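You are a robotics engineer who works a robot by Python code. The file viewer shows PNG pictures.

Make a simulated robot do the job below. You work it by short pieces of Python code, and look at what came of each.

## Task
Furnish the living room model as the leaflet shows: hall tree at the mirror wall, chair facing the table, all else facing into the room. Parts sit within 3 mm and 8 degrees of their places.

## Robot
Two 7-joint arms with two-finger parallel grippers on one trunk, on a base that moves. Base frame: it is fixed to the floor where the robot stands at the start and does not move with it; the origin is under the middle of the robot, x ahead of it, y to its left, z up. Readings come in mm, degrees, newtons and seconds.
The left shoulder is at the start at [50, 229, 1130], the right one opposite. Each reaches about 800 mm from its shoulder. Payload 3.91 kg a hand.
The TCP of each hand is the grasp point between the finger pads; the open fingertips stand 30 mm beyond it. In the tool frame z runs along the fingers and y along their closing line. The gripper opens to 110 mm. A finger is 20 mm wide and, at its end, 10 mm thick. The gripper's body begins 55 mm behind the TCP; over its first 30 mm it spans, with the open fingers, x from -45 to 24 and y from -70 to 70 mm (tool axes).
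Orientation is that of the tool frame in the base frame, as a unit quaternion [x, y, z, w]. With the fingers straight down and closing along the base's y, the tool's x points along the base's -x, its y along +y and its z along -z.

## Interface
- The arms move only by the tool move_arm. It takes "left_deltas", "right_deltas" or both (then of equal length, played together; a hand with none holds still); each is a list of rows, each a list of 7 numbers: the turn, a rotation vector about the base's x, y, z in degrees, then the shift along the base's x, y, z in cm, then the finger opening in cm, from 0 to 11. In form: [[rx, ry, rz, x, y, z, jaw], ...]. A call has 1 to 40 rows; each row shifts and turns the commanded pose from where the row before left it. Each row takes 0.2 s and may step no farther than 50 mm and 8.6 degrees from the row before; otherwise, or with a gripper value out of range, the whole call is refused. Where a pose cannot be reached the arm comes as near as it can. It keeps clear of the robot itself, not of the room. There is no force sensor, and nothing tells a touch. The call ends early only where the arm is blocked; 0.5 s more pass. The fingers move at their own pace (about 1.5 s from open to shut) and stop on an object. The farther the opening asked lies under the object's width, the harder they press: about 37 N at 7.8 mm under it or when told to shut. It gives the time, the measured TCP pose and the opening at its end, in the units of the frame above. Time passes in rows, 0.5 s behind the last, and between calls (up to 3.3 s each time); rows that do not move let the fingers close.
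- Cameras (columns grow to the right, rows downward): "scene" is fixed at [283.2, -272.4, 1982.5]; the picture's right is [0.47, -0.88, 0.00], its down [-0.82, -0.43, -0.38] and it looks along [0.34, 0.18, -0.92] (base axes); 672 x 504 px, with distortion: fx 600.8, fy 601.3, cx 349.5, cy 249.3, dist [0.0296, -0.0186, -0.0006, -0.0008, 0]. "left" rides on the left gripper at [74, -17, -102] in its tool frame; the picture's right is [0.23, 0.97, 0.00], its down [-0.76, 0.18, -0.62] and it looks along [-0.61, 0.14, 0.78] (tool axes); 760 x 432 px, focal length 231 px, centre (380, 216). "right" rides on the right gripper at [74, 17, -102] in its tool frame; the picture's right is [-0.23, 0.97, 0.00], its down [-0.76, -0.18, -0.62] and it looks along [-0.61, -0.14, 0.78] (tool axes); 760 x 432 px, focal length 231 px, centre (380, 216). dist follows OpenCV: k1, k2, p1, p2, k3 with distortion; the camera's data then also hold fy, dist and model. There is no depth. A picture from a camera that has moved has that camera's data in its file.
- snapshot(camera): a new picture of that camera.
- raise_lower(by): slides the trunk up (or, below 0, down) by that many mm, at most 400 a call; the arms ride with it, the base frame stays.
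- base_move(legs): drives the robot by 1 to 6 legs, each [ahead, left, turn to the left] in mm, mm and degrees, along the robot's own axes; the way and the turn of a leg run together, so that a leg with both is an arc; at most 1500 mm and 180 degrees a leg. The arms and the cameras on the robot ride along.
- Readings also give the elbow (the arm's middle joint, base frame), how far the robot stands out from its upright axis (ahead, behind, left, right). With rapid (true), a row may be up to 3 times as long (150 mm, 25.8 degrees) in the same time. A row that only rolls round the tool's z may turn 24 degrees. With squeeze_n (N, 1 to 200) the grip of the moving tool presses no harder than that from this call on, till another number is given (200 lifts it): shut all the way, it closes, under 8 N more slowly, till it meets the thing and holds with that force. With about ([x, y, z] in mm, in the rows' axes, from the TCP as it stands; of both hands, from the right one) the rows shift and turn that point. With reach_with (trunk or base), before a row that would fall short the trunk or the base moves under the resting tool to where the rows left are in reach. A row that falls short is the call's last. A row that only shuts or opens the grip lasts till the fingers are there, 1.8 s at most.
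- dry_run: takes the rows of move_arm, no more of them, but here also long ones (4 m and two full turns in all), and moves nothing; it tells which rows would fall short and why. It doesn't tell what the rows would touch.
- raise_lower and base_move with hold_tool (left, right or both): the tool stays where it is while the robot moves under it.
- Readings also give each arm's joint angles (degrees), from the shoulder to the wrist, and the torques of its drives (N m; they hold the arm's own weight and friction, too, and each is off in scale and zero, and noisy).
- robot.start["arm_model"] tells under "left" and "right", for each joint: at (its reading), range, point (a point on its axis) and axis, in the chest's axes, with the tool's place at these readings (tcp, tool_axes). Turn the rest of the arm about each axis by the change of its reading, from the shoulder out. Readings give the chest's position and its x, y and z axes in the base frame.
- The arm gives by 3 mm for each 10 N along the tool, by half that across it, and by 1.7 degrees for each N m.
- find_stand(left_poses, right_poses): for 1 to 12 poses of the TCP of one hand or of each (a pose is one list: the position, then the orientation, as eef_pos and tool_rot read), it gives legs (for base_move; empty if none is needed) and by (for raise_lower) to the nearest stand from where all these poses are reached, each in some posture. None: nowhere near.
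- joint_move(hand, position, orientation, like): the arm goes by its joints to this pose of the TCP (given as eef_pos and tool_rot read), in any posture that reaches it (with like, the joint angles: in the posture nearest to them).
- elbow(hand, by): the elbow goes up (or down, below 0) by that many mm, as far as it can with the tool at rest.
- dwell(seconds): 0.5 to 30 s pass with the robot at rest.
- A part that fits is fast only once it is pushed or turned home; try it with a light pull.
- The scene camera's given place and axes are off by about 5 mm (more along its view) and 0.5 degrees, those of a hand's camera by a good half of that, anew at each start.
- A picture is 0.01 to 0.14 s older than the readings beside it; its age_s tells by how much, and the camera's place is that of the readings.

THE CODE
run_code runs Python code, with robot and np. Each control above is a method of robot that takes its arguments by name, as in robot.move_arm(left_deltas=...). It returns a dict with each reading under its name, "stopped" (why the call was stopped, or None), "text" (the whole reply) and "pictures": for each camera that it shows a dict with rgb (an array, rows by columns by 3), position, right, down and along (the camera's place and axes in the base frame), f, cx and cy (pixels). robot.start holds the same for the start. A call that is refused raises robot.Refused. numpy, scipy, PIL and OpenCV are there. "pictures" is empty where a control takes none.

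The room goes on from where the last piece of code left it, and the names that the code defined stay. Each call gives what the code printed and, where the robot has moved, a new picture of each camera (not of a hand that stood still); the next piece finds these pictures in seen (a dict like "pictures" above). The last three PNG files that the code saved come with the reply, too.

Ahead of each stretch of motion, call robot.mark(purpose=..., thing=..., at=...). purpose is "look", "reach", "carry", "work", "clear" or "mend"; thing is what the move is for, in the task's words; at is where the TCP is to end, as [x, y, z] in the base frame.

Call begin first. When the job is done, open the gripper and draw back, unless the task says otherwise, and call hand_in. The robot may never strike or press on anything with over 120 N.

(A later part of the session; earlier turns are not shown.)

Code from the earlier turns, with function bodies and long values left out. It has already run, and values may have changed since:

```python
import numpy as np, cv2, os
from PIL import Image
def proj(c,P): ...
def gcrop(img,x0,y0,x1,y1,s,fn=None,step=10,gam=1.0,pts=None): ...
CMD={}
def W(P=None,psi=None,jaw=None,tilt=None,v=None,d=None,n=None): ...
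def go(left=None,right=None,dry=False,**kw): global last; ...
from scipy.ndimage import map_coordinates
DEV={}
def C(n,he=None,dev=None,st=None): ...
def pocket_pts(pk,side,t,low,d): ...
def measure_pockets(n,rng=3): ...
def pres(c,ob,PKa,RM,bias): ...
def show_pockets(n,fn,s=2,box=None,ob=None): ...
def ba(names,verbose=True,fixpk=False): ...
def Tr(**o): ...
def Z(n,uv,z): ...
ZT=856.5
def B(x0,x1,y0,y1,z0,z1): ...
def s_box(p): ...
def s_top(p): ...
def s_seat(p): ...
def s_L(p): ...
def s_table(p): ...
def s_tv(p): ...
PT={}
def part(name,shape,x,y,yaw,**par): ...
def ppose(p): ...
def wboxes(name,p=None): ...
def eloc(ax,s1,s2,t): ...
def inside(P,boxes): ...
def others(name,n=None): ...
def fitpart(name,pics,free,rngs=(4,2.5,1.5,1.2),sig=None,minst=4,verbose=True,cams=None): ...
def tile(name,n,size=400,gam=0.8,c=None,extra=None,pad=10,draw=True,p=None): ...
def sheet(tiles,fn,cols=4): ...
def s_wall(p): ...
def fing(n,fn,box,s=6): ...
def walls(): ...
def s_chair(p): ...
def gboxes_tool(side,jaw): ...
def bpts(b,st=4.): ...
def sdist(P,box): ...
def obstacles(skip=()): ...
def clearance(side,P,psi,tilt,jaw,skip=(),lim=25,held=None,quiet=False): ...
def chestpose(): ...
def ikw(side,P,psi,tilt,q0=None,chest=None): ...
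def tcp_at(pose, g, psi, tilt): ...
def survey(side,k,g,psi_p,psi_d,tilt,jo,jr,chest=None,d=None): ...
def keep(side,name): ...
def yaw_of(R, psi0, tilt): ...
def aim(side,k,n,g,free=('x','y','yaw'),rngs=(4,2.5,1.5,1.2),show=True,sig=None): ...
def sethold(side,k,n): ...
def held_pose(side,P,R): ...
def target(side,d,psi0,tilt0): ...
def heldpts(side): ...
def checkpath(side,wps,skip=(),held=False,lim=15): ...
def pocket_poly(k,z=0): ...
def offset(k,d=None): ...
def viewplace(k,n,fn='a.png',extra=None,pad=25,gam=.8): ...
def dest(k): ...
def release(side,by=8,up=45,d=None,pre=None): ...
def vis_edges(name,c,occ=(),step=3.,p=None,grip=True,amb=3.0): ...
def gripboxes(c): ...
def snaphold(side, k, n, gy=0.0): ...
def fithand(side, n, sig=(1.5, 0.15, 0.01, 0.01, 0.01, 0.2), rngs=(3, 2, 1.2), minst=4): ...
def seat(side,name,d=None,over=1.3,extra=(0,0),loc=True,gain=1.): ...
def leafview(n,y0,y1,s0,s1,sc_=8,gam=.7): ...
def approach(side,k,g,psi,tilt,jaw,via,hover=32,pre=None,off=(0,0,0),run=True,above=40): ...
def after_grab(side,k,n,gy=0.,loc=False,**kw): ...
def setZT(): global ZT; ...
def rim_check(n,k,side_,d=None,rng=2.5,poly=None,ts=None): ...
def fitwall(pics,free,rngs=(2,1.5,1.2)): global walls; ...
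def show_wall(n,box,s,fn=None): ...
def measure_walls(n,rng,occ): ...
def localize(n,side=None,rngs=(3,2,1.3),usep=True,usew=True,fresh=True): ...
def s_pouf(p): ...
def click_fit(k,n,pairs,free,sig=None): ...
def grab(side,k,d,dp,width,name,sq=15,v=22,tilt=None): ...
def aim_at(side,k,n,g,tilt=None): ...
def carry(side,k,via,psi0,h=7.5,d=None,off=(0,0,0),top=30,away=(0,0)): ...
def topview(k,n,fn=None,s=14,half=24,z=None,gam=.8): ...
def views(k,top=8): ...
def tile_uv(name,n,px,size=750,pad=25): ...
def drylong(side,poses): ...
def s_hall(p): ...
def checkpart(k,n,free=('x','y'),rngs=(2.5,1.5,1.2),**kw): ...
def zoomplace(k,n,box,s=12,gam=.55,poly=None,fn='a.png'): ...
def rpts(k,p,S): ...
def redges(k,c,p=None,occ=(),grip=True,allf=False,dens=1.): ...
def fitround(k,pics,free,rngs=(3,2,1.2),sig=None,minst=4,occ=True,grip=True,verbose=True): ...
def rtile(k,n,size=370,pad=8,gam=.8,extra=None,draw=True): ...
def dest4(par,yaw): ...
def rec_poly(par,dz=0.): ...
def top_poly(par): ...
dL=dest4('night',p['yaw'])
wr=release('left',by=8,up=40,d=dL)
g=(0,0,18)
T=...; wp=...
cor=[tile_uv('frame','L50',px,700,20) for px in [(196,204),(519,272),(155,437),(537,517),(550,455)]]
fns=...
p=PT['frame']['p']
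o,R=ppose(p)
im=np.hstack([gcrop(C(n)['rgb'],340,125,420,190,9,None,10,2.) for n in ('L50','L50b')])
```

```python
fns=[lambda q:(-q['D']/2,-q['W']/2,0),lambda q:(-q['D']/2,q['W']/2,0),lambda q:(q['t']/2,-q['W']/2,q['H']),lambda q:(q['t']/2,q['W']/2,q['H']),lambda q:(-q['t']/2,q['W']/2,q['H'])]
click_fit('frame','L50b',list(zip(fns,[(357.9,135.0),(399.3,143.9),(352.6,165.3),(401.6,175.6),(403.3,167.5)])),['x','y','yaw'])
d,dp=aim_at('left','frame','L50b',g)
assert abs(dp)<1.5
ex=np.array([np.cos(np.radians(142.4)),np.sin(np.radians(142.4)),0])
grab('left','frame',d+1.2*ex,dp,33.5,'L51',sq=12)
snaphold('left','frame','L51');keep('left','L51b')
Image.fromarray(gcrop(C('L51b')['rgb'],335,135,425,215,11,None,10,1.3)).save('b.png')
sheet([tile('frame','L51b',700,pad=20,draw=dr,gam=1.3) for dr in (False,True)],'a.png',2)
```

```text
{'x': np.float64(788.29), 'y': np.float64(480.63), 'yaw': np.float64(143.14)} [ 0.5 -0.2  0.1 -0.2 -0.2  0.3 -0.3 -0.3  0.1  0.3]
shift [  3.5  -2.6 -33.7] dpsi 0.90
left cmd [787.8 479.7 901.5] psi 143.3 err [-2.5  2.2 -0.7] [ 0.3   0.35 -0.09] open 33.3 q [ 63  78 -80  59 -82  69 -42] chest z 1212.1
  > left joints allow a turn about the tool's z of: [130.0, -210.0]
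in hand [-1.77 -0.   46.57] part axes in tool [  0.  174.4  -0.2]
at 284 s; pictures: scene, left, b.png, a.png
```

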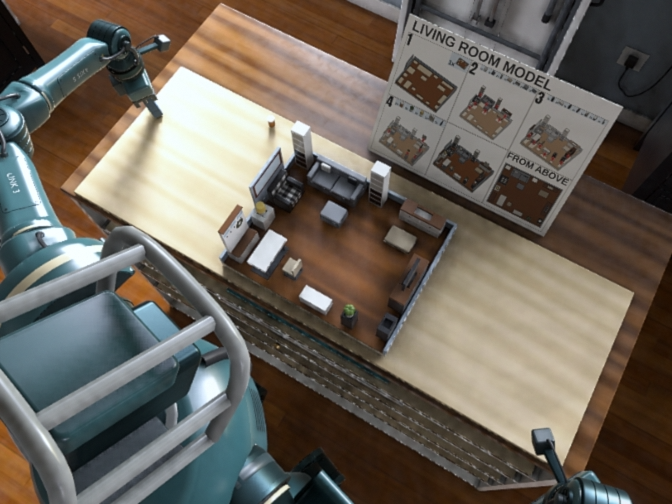

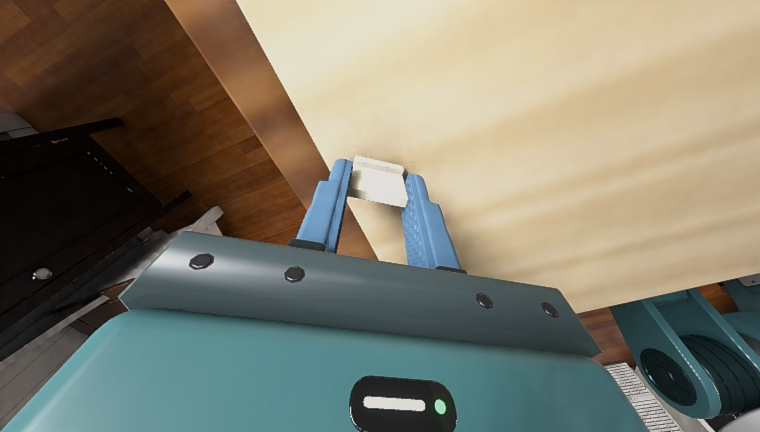

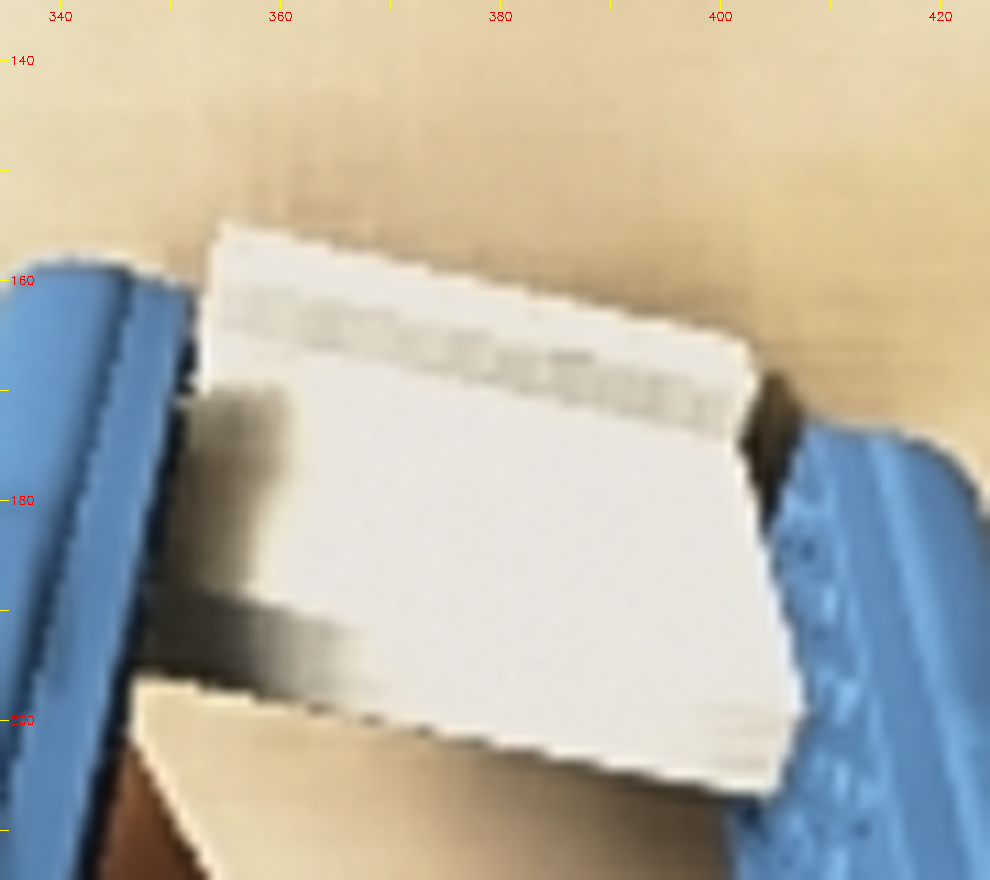

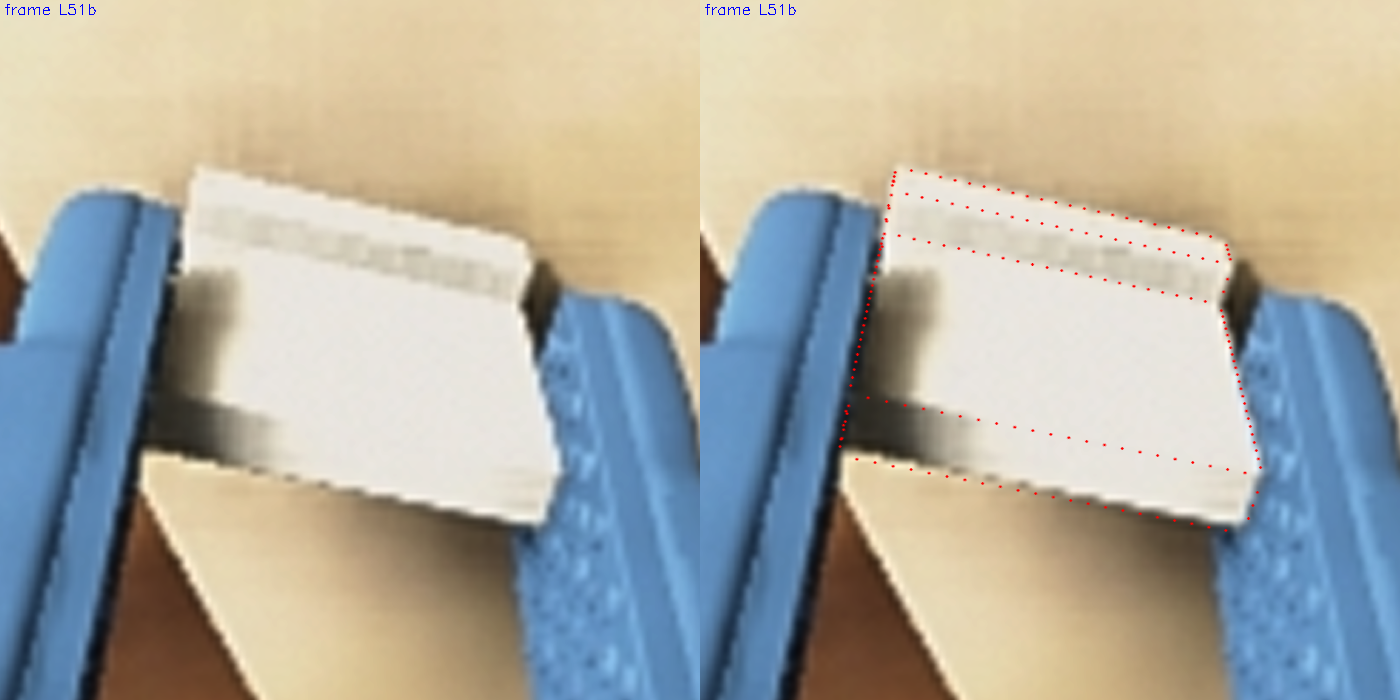

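```python
dF=dest4('sideW',178.1)
wp,T=carry('left','frame',[W(d=(0,0,12),v=12),W((785,468,955),psi=145,v=40),W((770,330,1040),psi=154),W((762,200,1062),psi=162),W((765,-40,1062),psi=175),W((795,-145,1040),psi='end')],178.1,h=9,d=dF,off=(-0.5,0.,0.),top=28)
robot.mark(purpose='carry',thing='picture frame',at=[float(x) for x in T])
```

```text
target [ 811.9 -157.1  956. ] 178.1 -5.55
path 26 rows [('sideW', (4.2, 'held', 26)), ('mat', (6.1, 'held', 1))]
26 rows every row is in reach
at 284 s; pictures: scene
```

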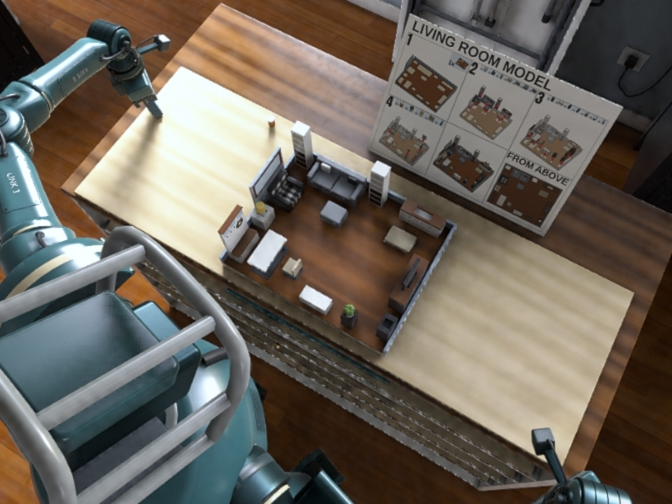

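```python
go(left=wp); keep('left','L52'); localize('L52','left'); offset('frame',dF)
viewplace('frame','L52',extra=[rec_poly('sideW'),top_poly('sideW')],pad=34,gam=.9)
checkpart('sideW','L52');zoomplace('frame','L52',(340,135,420,185),9,gam=.9,poly=rec_poly('sideW'),fn='b.png')
```

```text
left cmd [ 811.9 -157.1  965. ] psi 178.1 err [ 0.5 -1.2  0.1] [0.09 0.17 0.07] open 33.3 q [  81    1  -82   43 -107   86   56] chest z 1209.8
  > left joints allow a turn about the tool's z of: [230.0, -120.0]
loc L52 0 191 dev [-1.34 -0.32  0.54 -0.    0.05  0.03] med 0.27 tool-cmd [-0.19 -0.86  0.77]
frame off [ 0.14 -0.79  9.76] yaw 0.08 tilt 0.02 -0.22
sideW L52 {'x': np.float64(0.12), 'y': np.float64(-0.91)}
at 290 s; pictures: scene, left, a.png, b.png
```

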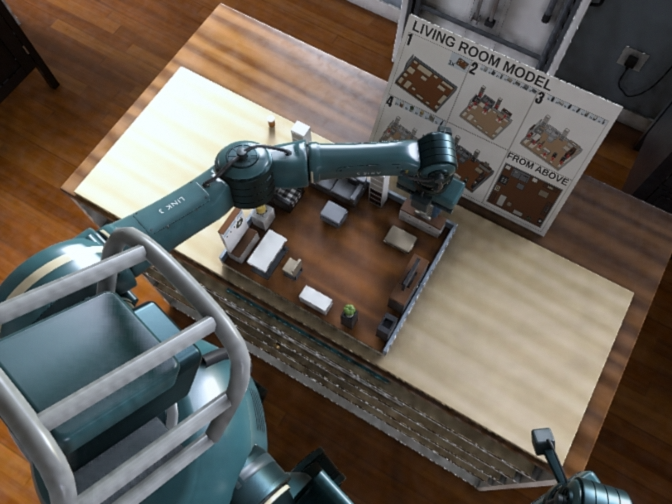

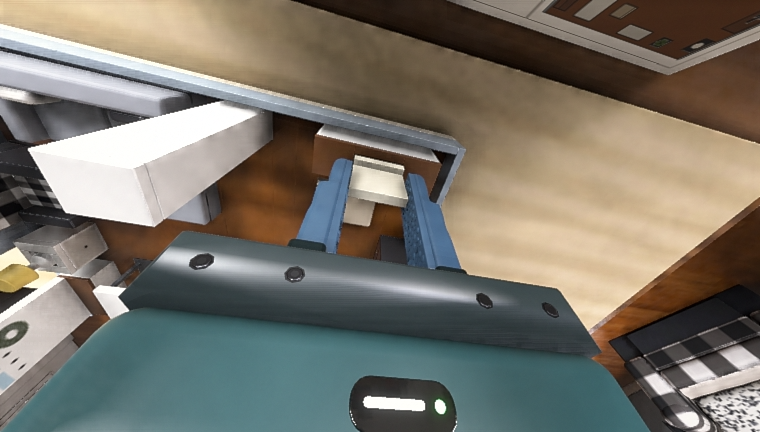

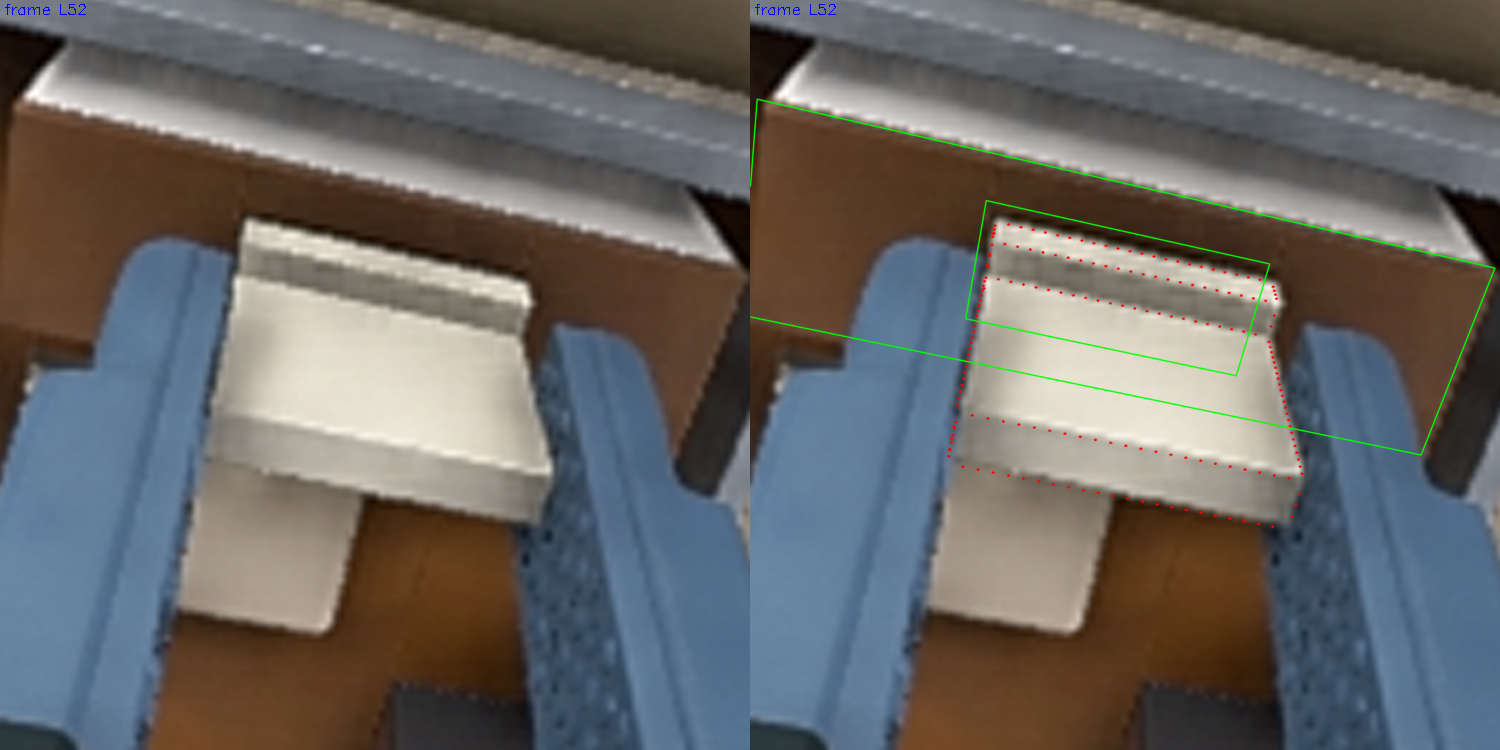

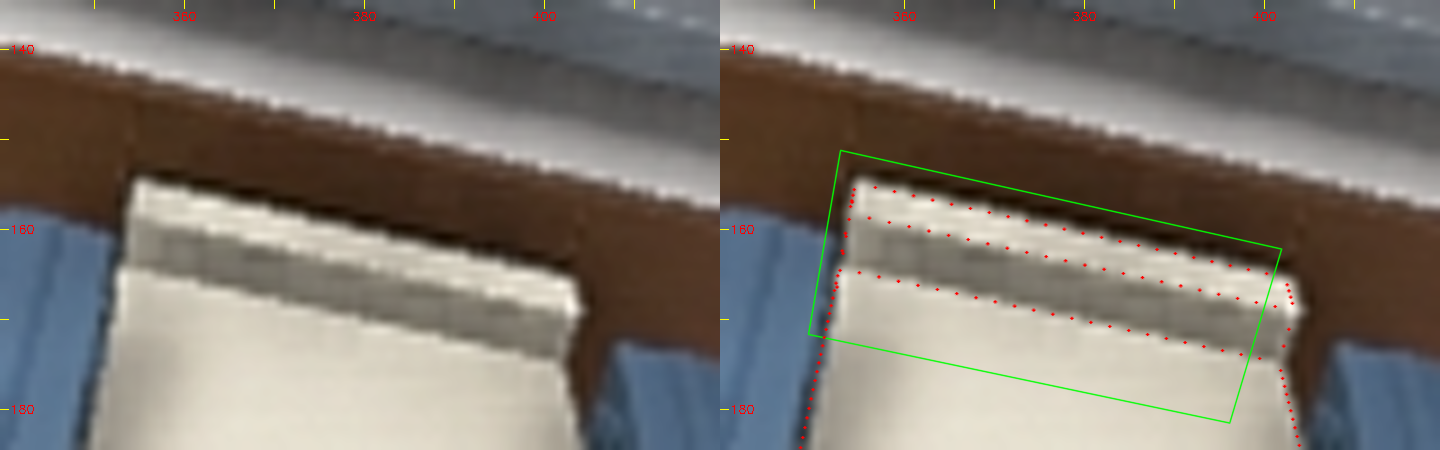

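```python
PT['sideW']['p']['y']-=.9;PT['sideW']['p']['x']+=.1
keep('left','L52b');DEV['L52b']=DEV['L52'].copy()
a=(C('L52')['rgb'].astype(float)+C('L52b')['rgb'])/2
c=C('L52');x0,y0,x1,y1=340,138,420,178;s=18
im=gcrop(np.clip(a*2.6,0,255).astype(np.uint8),x0,y0,x1,y1,s,None,10,1.);im2=im.copy()
f=lambda uv:np.round(((uv-[x0,y0]+.5)*s-.5)*16).astype(np.int32)
for poly in (rec_poly('sideW'),top_poly('sideW')): cv2.polylines(im2,[f(proj(c,poly))],True,(0,255,0),1,cv2.LINE_AA,4)
Image.fromarray(np.vstack([im,im2])).save('a.png')
sheet([topview('sideW',n,s=12,half=28,gam=.7) for n in ('L21','L22','R21')],'b.png',3)
```

```text
at 290 s; pictures: a.png
```

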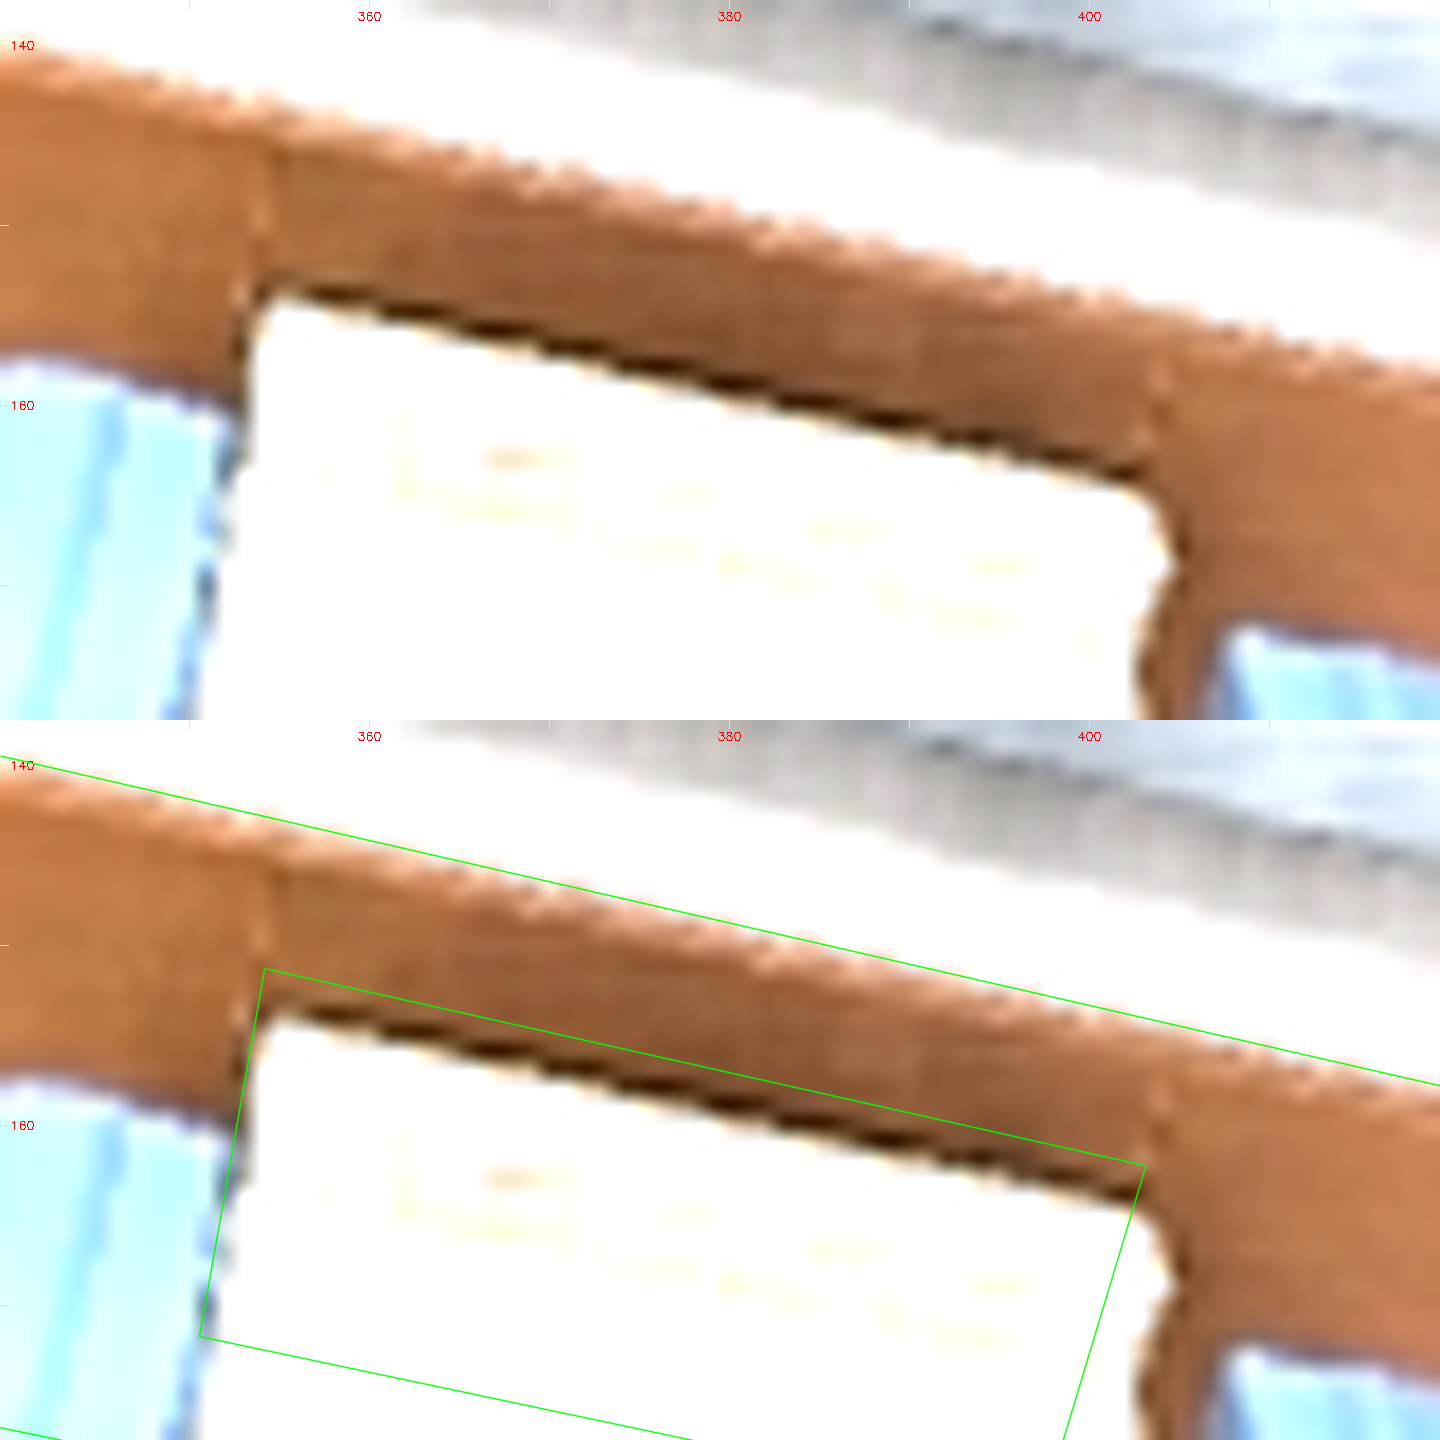

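```python
def prof(k,n,xs,ys,z=None,img=None):
    p=PT[k]['p'];o,R=ppose(p);c=C(n);z=p['H'] if z is None else z;img=c['rgb'].astype(float) if img is None else img
    X,Y=np.meshgrid(xs,ys);uv=proj(c,o+np.stack([X,Y,np.full_like(X,z)],-1).reshape(-1,3)@R.T)
    return np.array([map_coordinates(img[...,ch],[uv[:,1],uv[:,0]],order=1).reshape(X.shape).mean(0) for ch in (0,2)]).round().astype(int)
np.set_printoptions(linewidth=220)
xs=np.arange(-16,-3,.5);print(xs);print(prof('sideW','L52',xs,np.linspace(-12,12,25),img=a));print(prof('sideW','L52',xs,np.linspace(22,40,25),img=a));print(prof('sideW','L52',xs,np.linspace(-40,-22,25),img=a))
xs=np.arange(10,17,.5);print(xs);print(prof('sideW','L52',xs,np.linspace(-44,-37,12),img=a))
ys=np.arange(42,48,.5)
for sg in (1,-1): print([int(prof('sideW','L52',np.linspace(-11,-2,10),np.array([sg*y]),img=a)[0].mean()) for y in ys])
for n in ('R54','R55','L21','L22'):
    xs=np.arange(-16,16.1,1);print(n);print(prof('sideW',n,xs,np.linspace(-5,12,15)))
sheet([topview('sideW','L52',s=11,half=50,gam=.55)],'a.png',1)
```

```text
[-16.  -15.5 -15.  -14.5 -14.  -13.5 -13.  -12.5 -12.  -11.5 -11.  -10.5 -10.   -9.5  -9.   -8.5  -8.   -7.5  -7.   -6.5  -6.   -5.5  -5.   -4.5  -4.   -3.5]
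[[154 164 174 184 183 137  94  82  72  63  61  60  59  58  56  55  54  52  45  37  64 130 200 216 213 214]
 [150 160 169 177 171 118  66  47  34  25  24  24  24  23  22  21  20  21  17  13  43 110 178 192 189 190]]
[[152 162 171 181 185 150  99  84  85  82  80  80  79  79  79  79  79  78  78  77  77  77  76  76  76  76]
 [147 157 166 174 174 132  71  48  43  38  35  34  35  35  35  35  35  35  34  34  34  34  34  34  34  34]]
[[180 191 202 212 202 139  99  93  87  80  79  79  79  79  79  79  79  78  78  78  78  79  79  79  79  79]
 [176 186 196 204 187 114  62  47  37  30  29  30  30  30  30  30  29  29  29  29  29  30  30  30  31  31]]
[10.  10.5 11.  11.5 12.  12.5 13.  13.5 14.  14.5 15.  15.5 16.  16.5]
[[94 94 94 94 94 95 95 95 92 81 72 67 64 63]
 [41 41 42 42 43 43 44 45 42 33 25 22 22 24]]
[87, 86, 86, 86, 87, 82, 62, 43, 38, 37, 37, 36]
[92, 93, 93, 94, 95, 96, 88, 69, 59, 58, 60, 60]
R54
[[103 103 107 106 104 104 104 104  80  40  32  29  60  80  91 109 127 144 157 166 169 170 171 172 134 111 113 114 115 103  63  53  60]
 [ 71  71  70  64  59  58  57  59  42  18  19  20  58  81  91 108 128 147 161 171 175 176 178 173 115  74  71  71  72  61  24  18  36]]
R55
[[117 117 120 117 111 111 111 113  99  51  37  32  42  77  87 104 125 146 164 176 181 182 184 186 156 119 122 122 123 117  74  59  56]
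 [ 83  82  82  74  65  64  64  65  56  23  20  19  36  77  88 104 125 148 168 181 187 189 192 191 142  83  79  77  78  73  31  21  25]]
L21
[[ 95  90  79  51  90  90  91  91  92  60  64  70  77  92 110 135 157 165 167 167 166 160 155 144 143  98 100 100 100 101  79  45  46]
 [110 104  91  33  35  33  34  34  35  31  61  65  71  83 101 127 149 158 160 161 159 155 150 140 130  44  43  44  44  45  34  14  15]]
L22
[[ 89  83  42  47  98  97  97  97  99  77  69  74  81  99 114 135 152 163 169 171 172 164 157 150 153 110 108 109 109 110 102  49  48]
 [103  95  47  27  42  37  37  37  39  37  60  67  73  89 104 127 144 156 162 163 164 157 152 145 141  64  48  48  48  48  49  12  16]]
at 290 s; pictures: a.png
```

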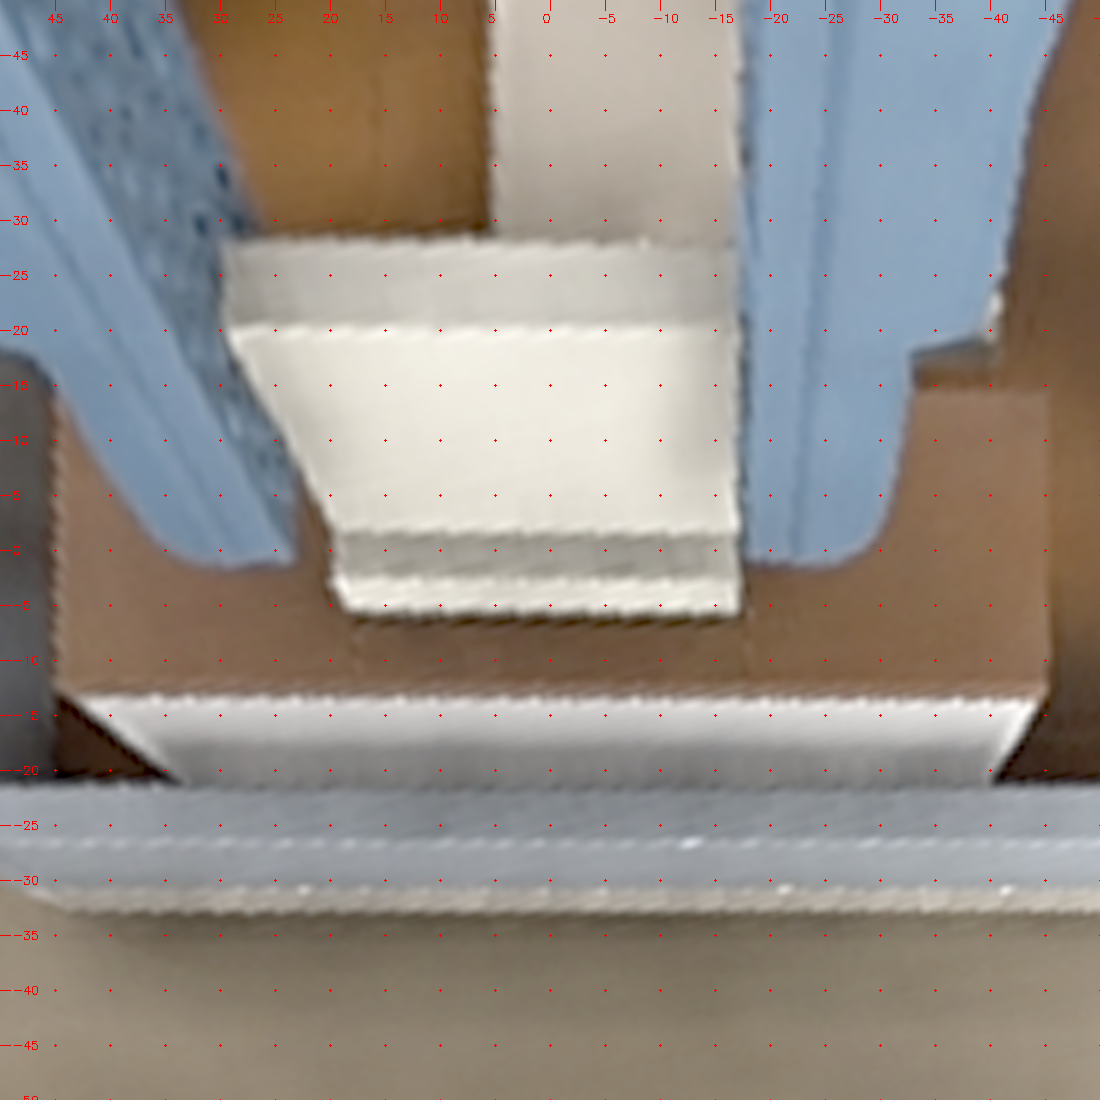

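```python
PT['sideW']['p']['x']-=1.25;PT['sideW']['p']['y']+=.2
dF=dest4('sideW',178.1);offset('frame',dF)
seat('left','L53',d=dF,over=1.0,gain=.9)
sheet([topview('sideW','L53',s=11,half=50,gam=.55)],'a.png',1)
```

```text
frame off [ 1.29 -0.09  9.76] yaw 0.08 tilt 0.02 -0.22
left cmd [ 810.7 -157.   954.2] psi 178.1 err [-0.2 -0.5  2.7] [-0.14 -0.06  0.06] open 33.3 q [  80    2  -82   44 -107   85   57] chest z 1209.9
  > left joints allow a turn about the tool's z of: [230.0, -120.0]
loc L53 0 187 dev [-0.69 -0.1   0.19  0.01  0.05  0.04] med 0.20 tool-cmd [-1.2  -0.26  3.78]
frame off [-0.68  0.41  2.02] yaw 0.11 tilt 0.24 0.04
at 291 s; pictures: scene, left, a.png
```

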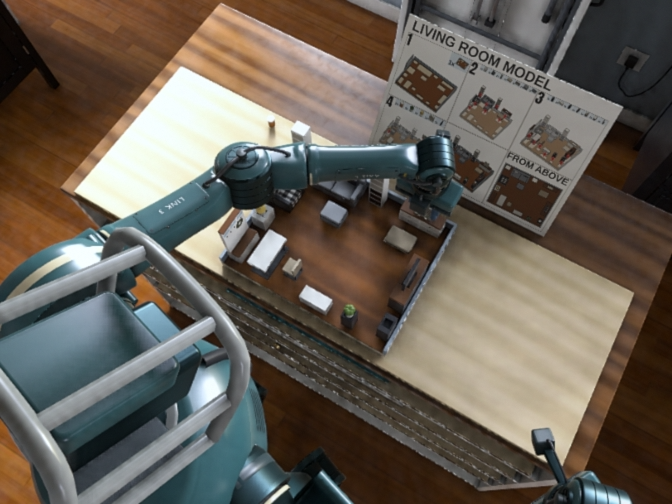

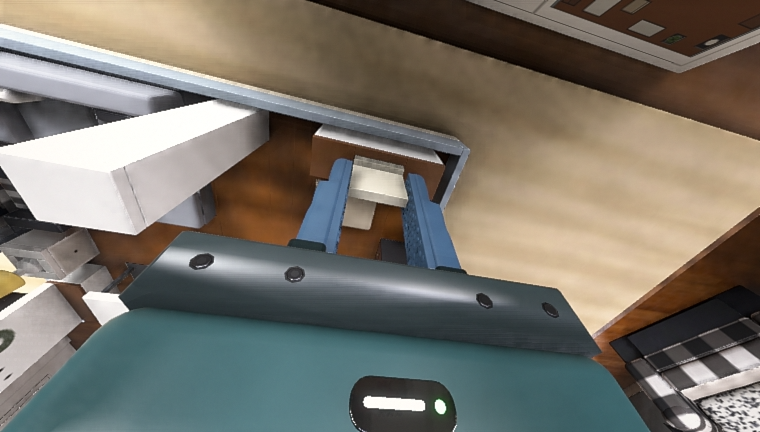

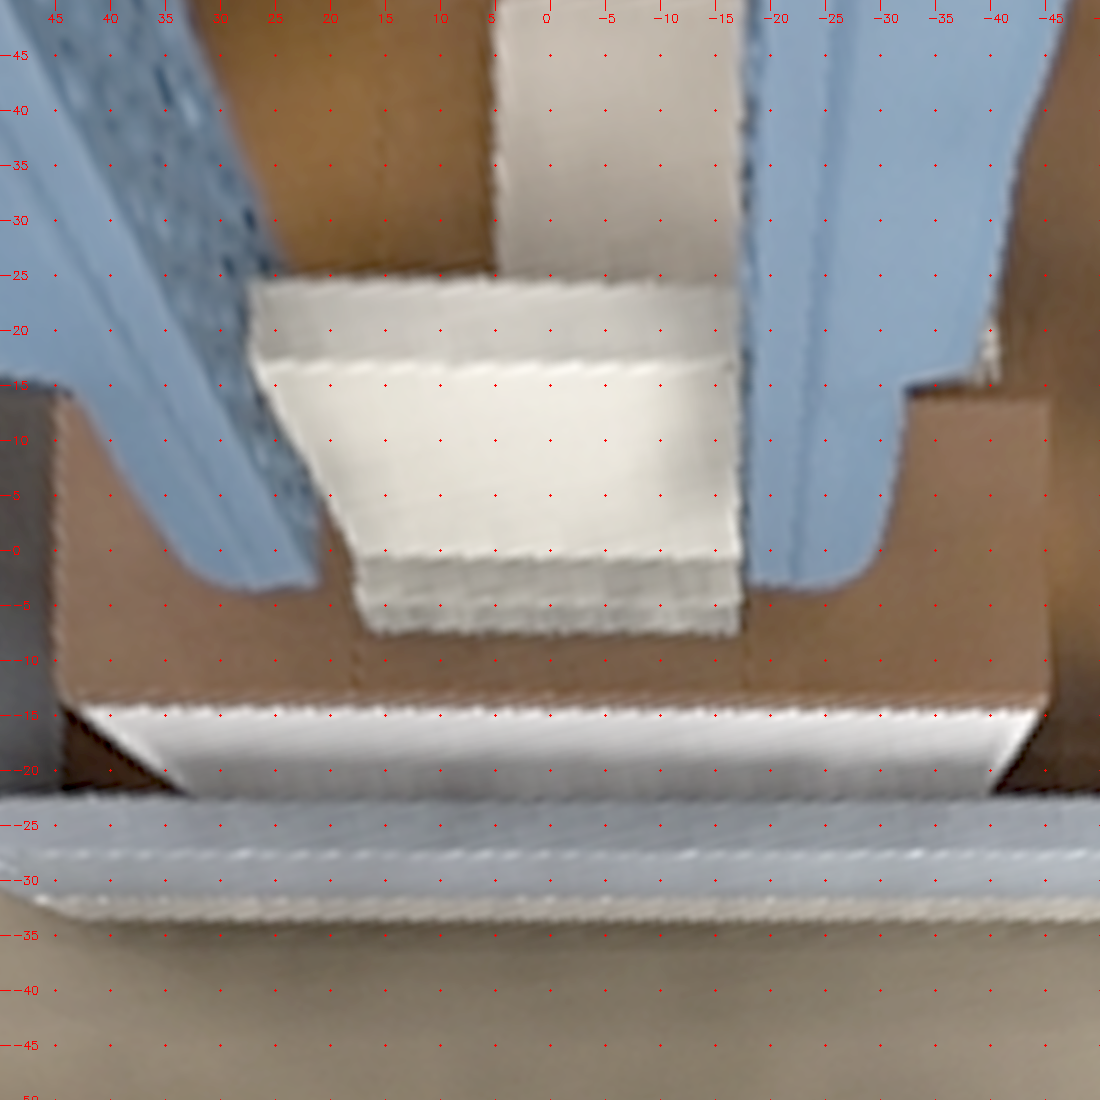

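```python
Image.fromarray(np.hstack([gcrop(C(n)['rgb'],335,140,420,215,9,None,10,1.) for n in ('L52','L53')])).save('a.png')
```

```text
at 291 s; pictures: a.png
```

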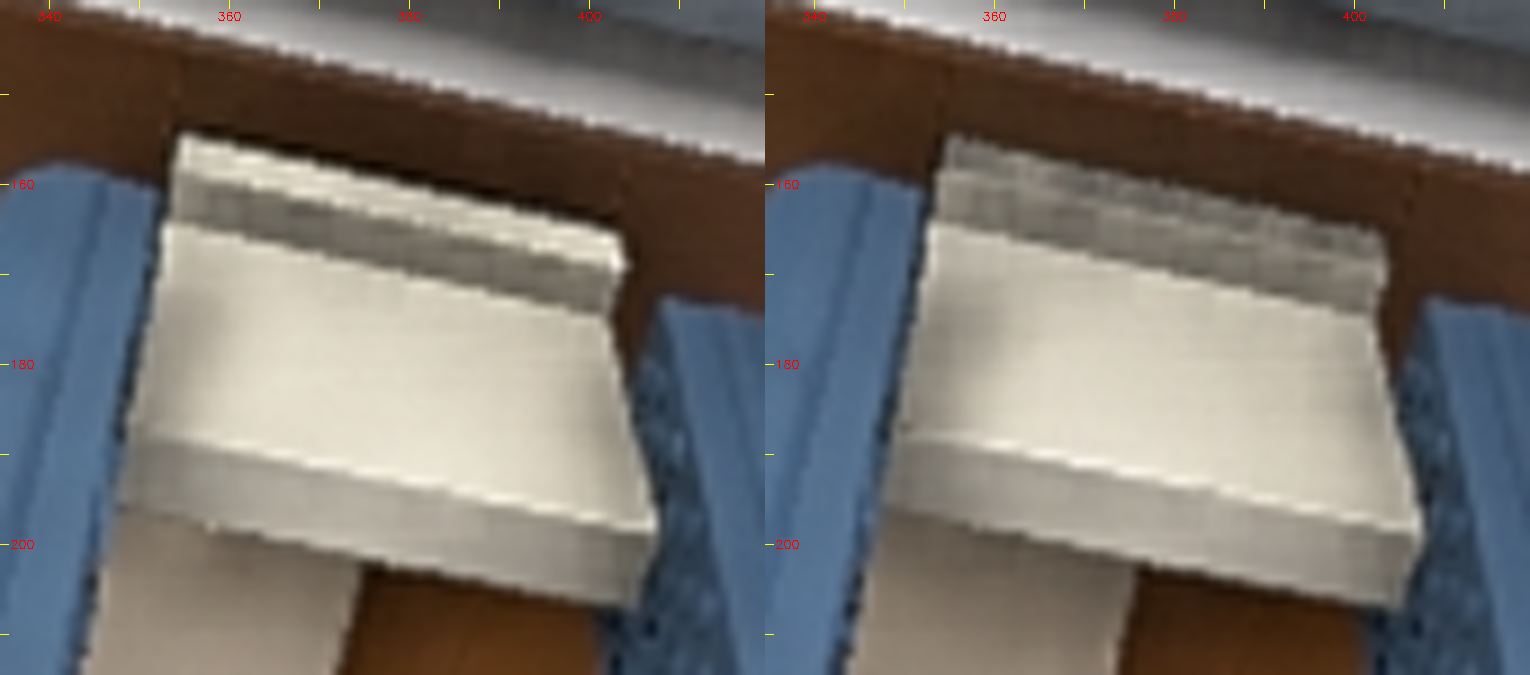

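```python
wr=release('left',by=10,up=42,d=dF);PT['frame']['p'].update(dF)
go(left=wr);keep('left','L54');localize('L54')
sheet([tile('frame','L54',700,pad=25,draw=dr,gam=.8) for dr in (False,True)],'a.png',2)
g=(0,0,9)
wp,T=approach('left','candle',g,178.1,4,30,[W((811,-152,1045),tilt=-4),W((822,-90,1066),tilt=-2,jaw=40),W((868,160,1066),tilt=3,jaw=32),W((880,228,1020),tilt=4)],hover=30,off=(0,-1,0.5),above=32)
```

```text
left cmd [ 810.7 -157.   996.2] psi 178.1 err [-0.2 -0.3 -0.3] [0.31 0.05 0.19] open 43.5 q [  84    2  -81   45 -105   89   57] chest z 1209.8
  > left joints allow a turn about the tool's z of: [230.0, -120.0]
loc L54 0 220 dev [-0.85  0.23 -1.04 -0.04  0.04  0.  ] med 0.24 tool-cmd [-0.77  0.81 -0.18]
grasp at [883.7 239.8 893.2]
   clear [('mat', (8.3, 'tip+'))]
path 16 rows [('candle', (14.6, 'tip+', 16))]
16 rows every row is in reach
at 292 s; pictures: scene, left, a.png
```

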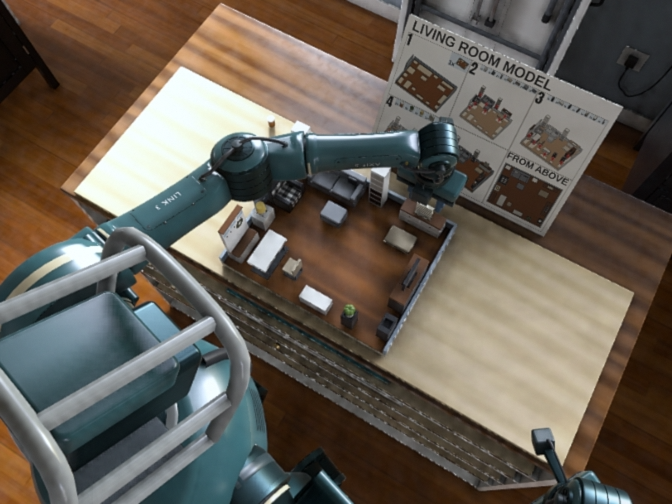

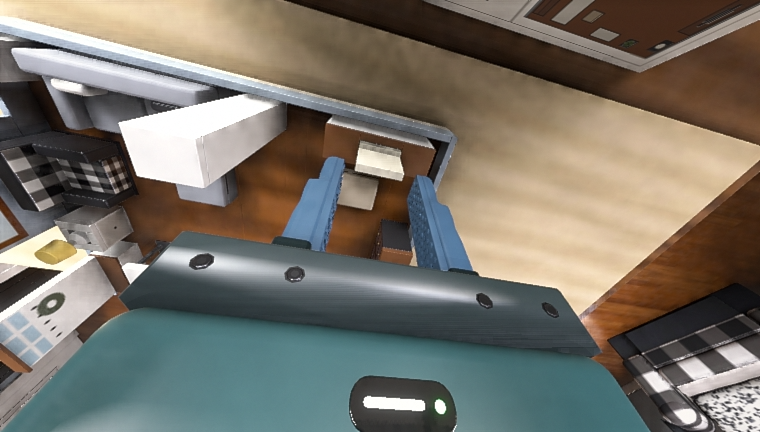

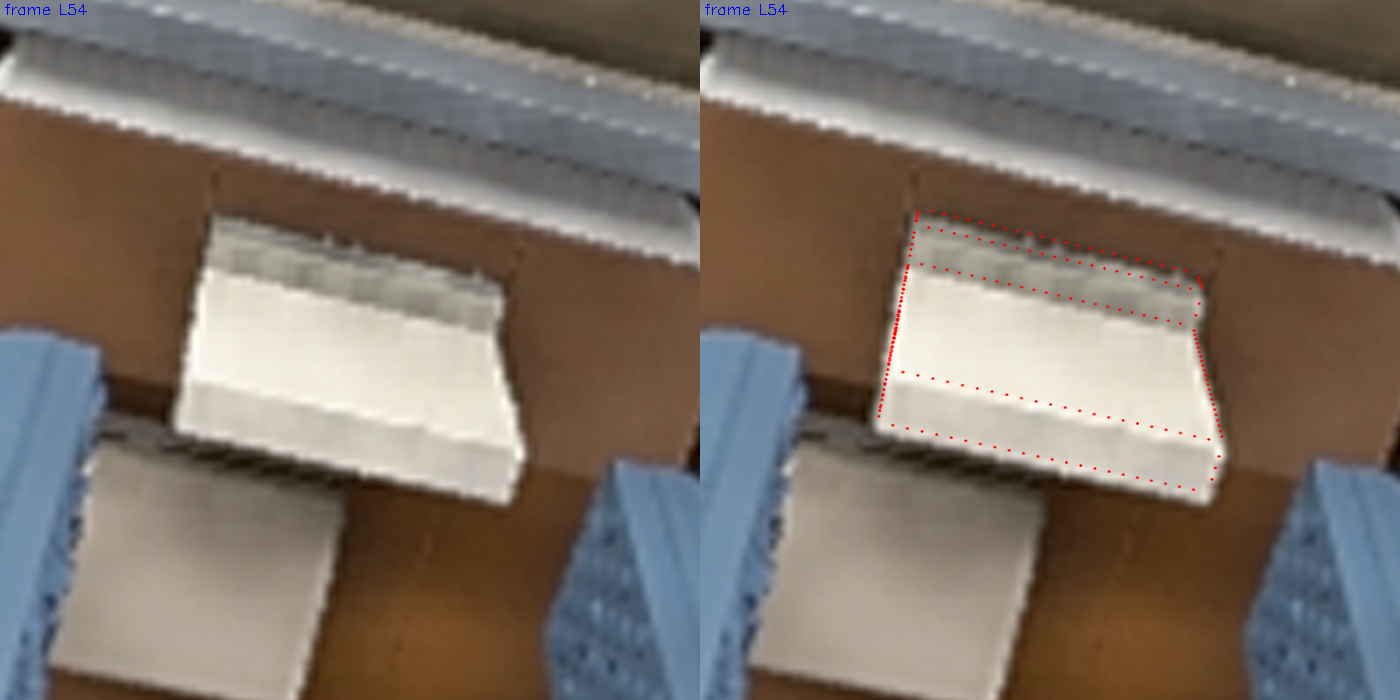

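```python
robot.mark(purpose='reach',thing='candle',at=[float(x) for x in T]);go(left=wp);keep('left','L55');localize('L55')
fitround('candle',['L55'],['x','y'],rngs=(5,3,2,1.2),occ=False)
sheet([rtile('candle','L55',700,pad=20,draw=False),rtile('candle','L55',700,pad=20)],'a.png',2)
```

```text
left cmd [883.7 239.8 923.2] psi 178.1 err [ 0.6 -0.4  1.9] [0.29 0.47 0.06] open 30.2 q [ 75  42 -78  44 -98  88  15] chest z 1209.8
  > left joints allow a turn about the tool's z of: [180.0, -160.0]
loc L55 0 135 dev [-0.02 -0.    0.22 -0.03  0.01 -0.02] med 0.20 tool-cmd [0.66 0.03 2.72]
candle x=881.99(0.17) y=239.06(0.11) n 69 med 0.31
at 296 s; pictures: scene, left, a.png
```

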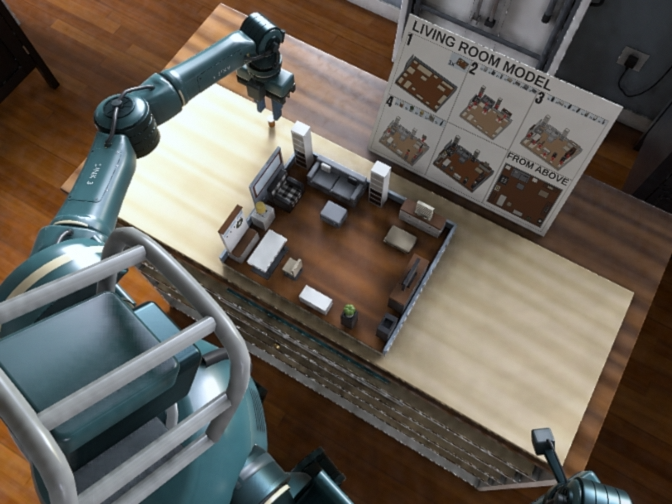

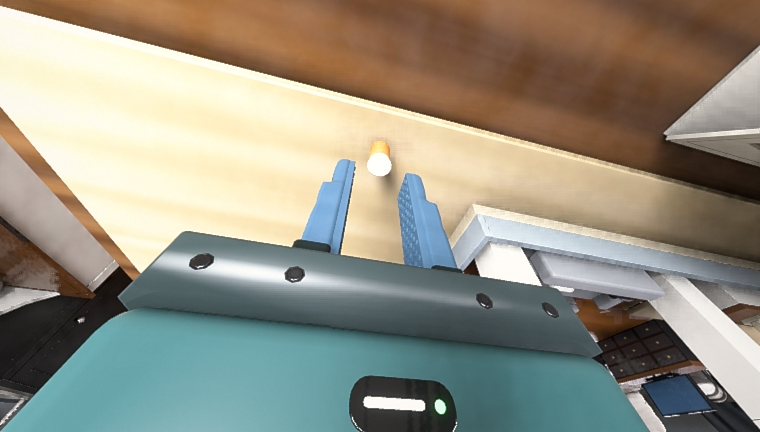

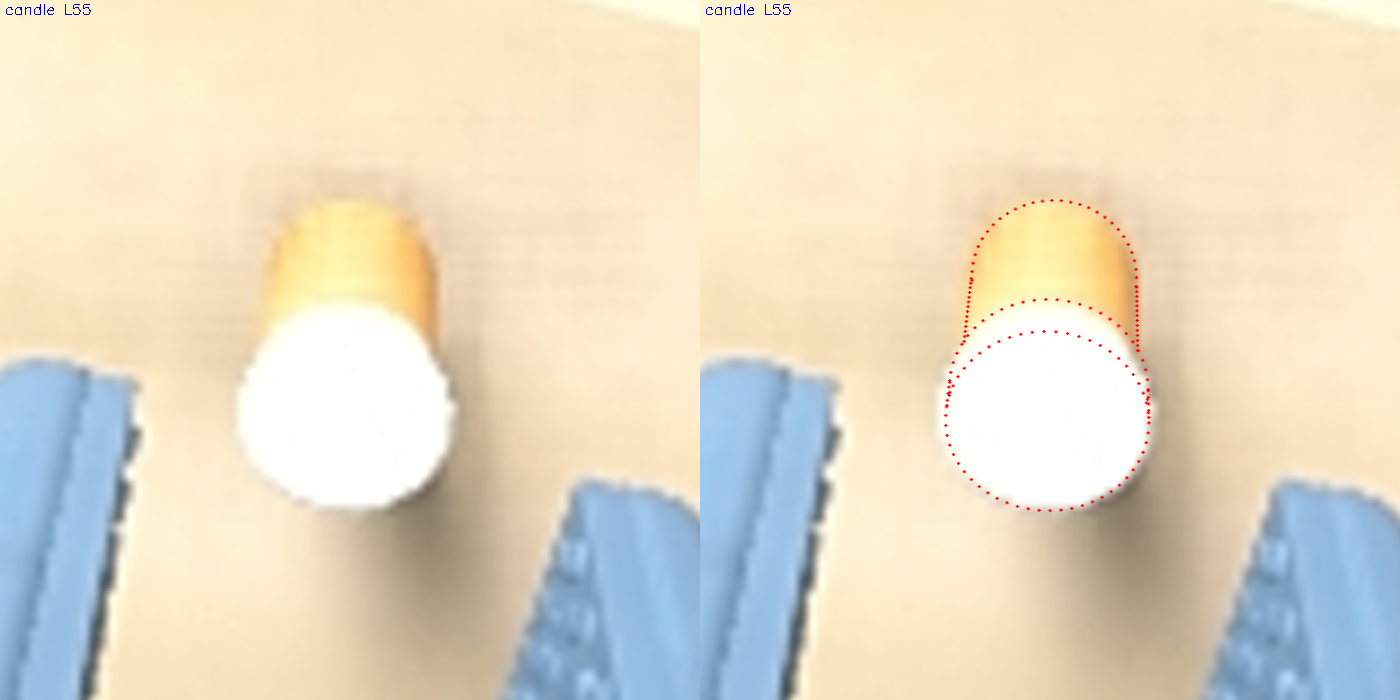

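```python
c=C('L55');ps=yaw_of(c['R'],CMD['left']['psi'],0)
d=tcp_at(PT['candle']['p'],(-0.5,0.1,11.),ps,4)-c['P'];print(d)
grab('left','candle',d,0,15.,'L56',sq=10);localize('L56')
p=PT['candle']['p'];c=C('L56');yv=c['R'][:,1];print('lateral',(np.array([p['x'],p['y'],ZT+20])-c['P'])@yv)
fitround('candle',['L56'],['x','y','rx','ry'],rngs=(3,2,1.2),occ=False,sig=dict(rx=1.5,ry=1.5))
print('lateral',(np.array([p['x'],p['y'],ZT+20])-c['P'])@yv)
sheet([rtile('candle','L56',700,pad=16,draw=False),rtile('candle','L56',700,pad=16)],'a.png',2)
```

```text
[ -0.72803269  -0.7464172  -30.22221391]
left cmd [882.9 239.1 893. ] psi 178.1 err [ 0.5 -0.9  2.6] [ 0.28  0.24 -0.06] open 15.9 q [ 72  41 -78  41 -98  85  14] chest z 1209.8
  > left joints allow a turn about the tool's z of: [180.0, -160.0]
loc L56 0 63 dev [-0.06 -0.16  0.36 -0.03  0.01 -0.01] med 0.17 tool-cmd [ 0.35 -0.5   3.59]
lateral -0.36535981701621817
candle x=882.09(0.21) y=238.73(0.15) rx=0.48(0.61) ry=-0.22(0.65) n 53 med 0.15
lateral -0.03844288948113399
at 298 s; pictures: scene, left, a.png
```

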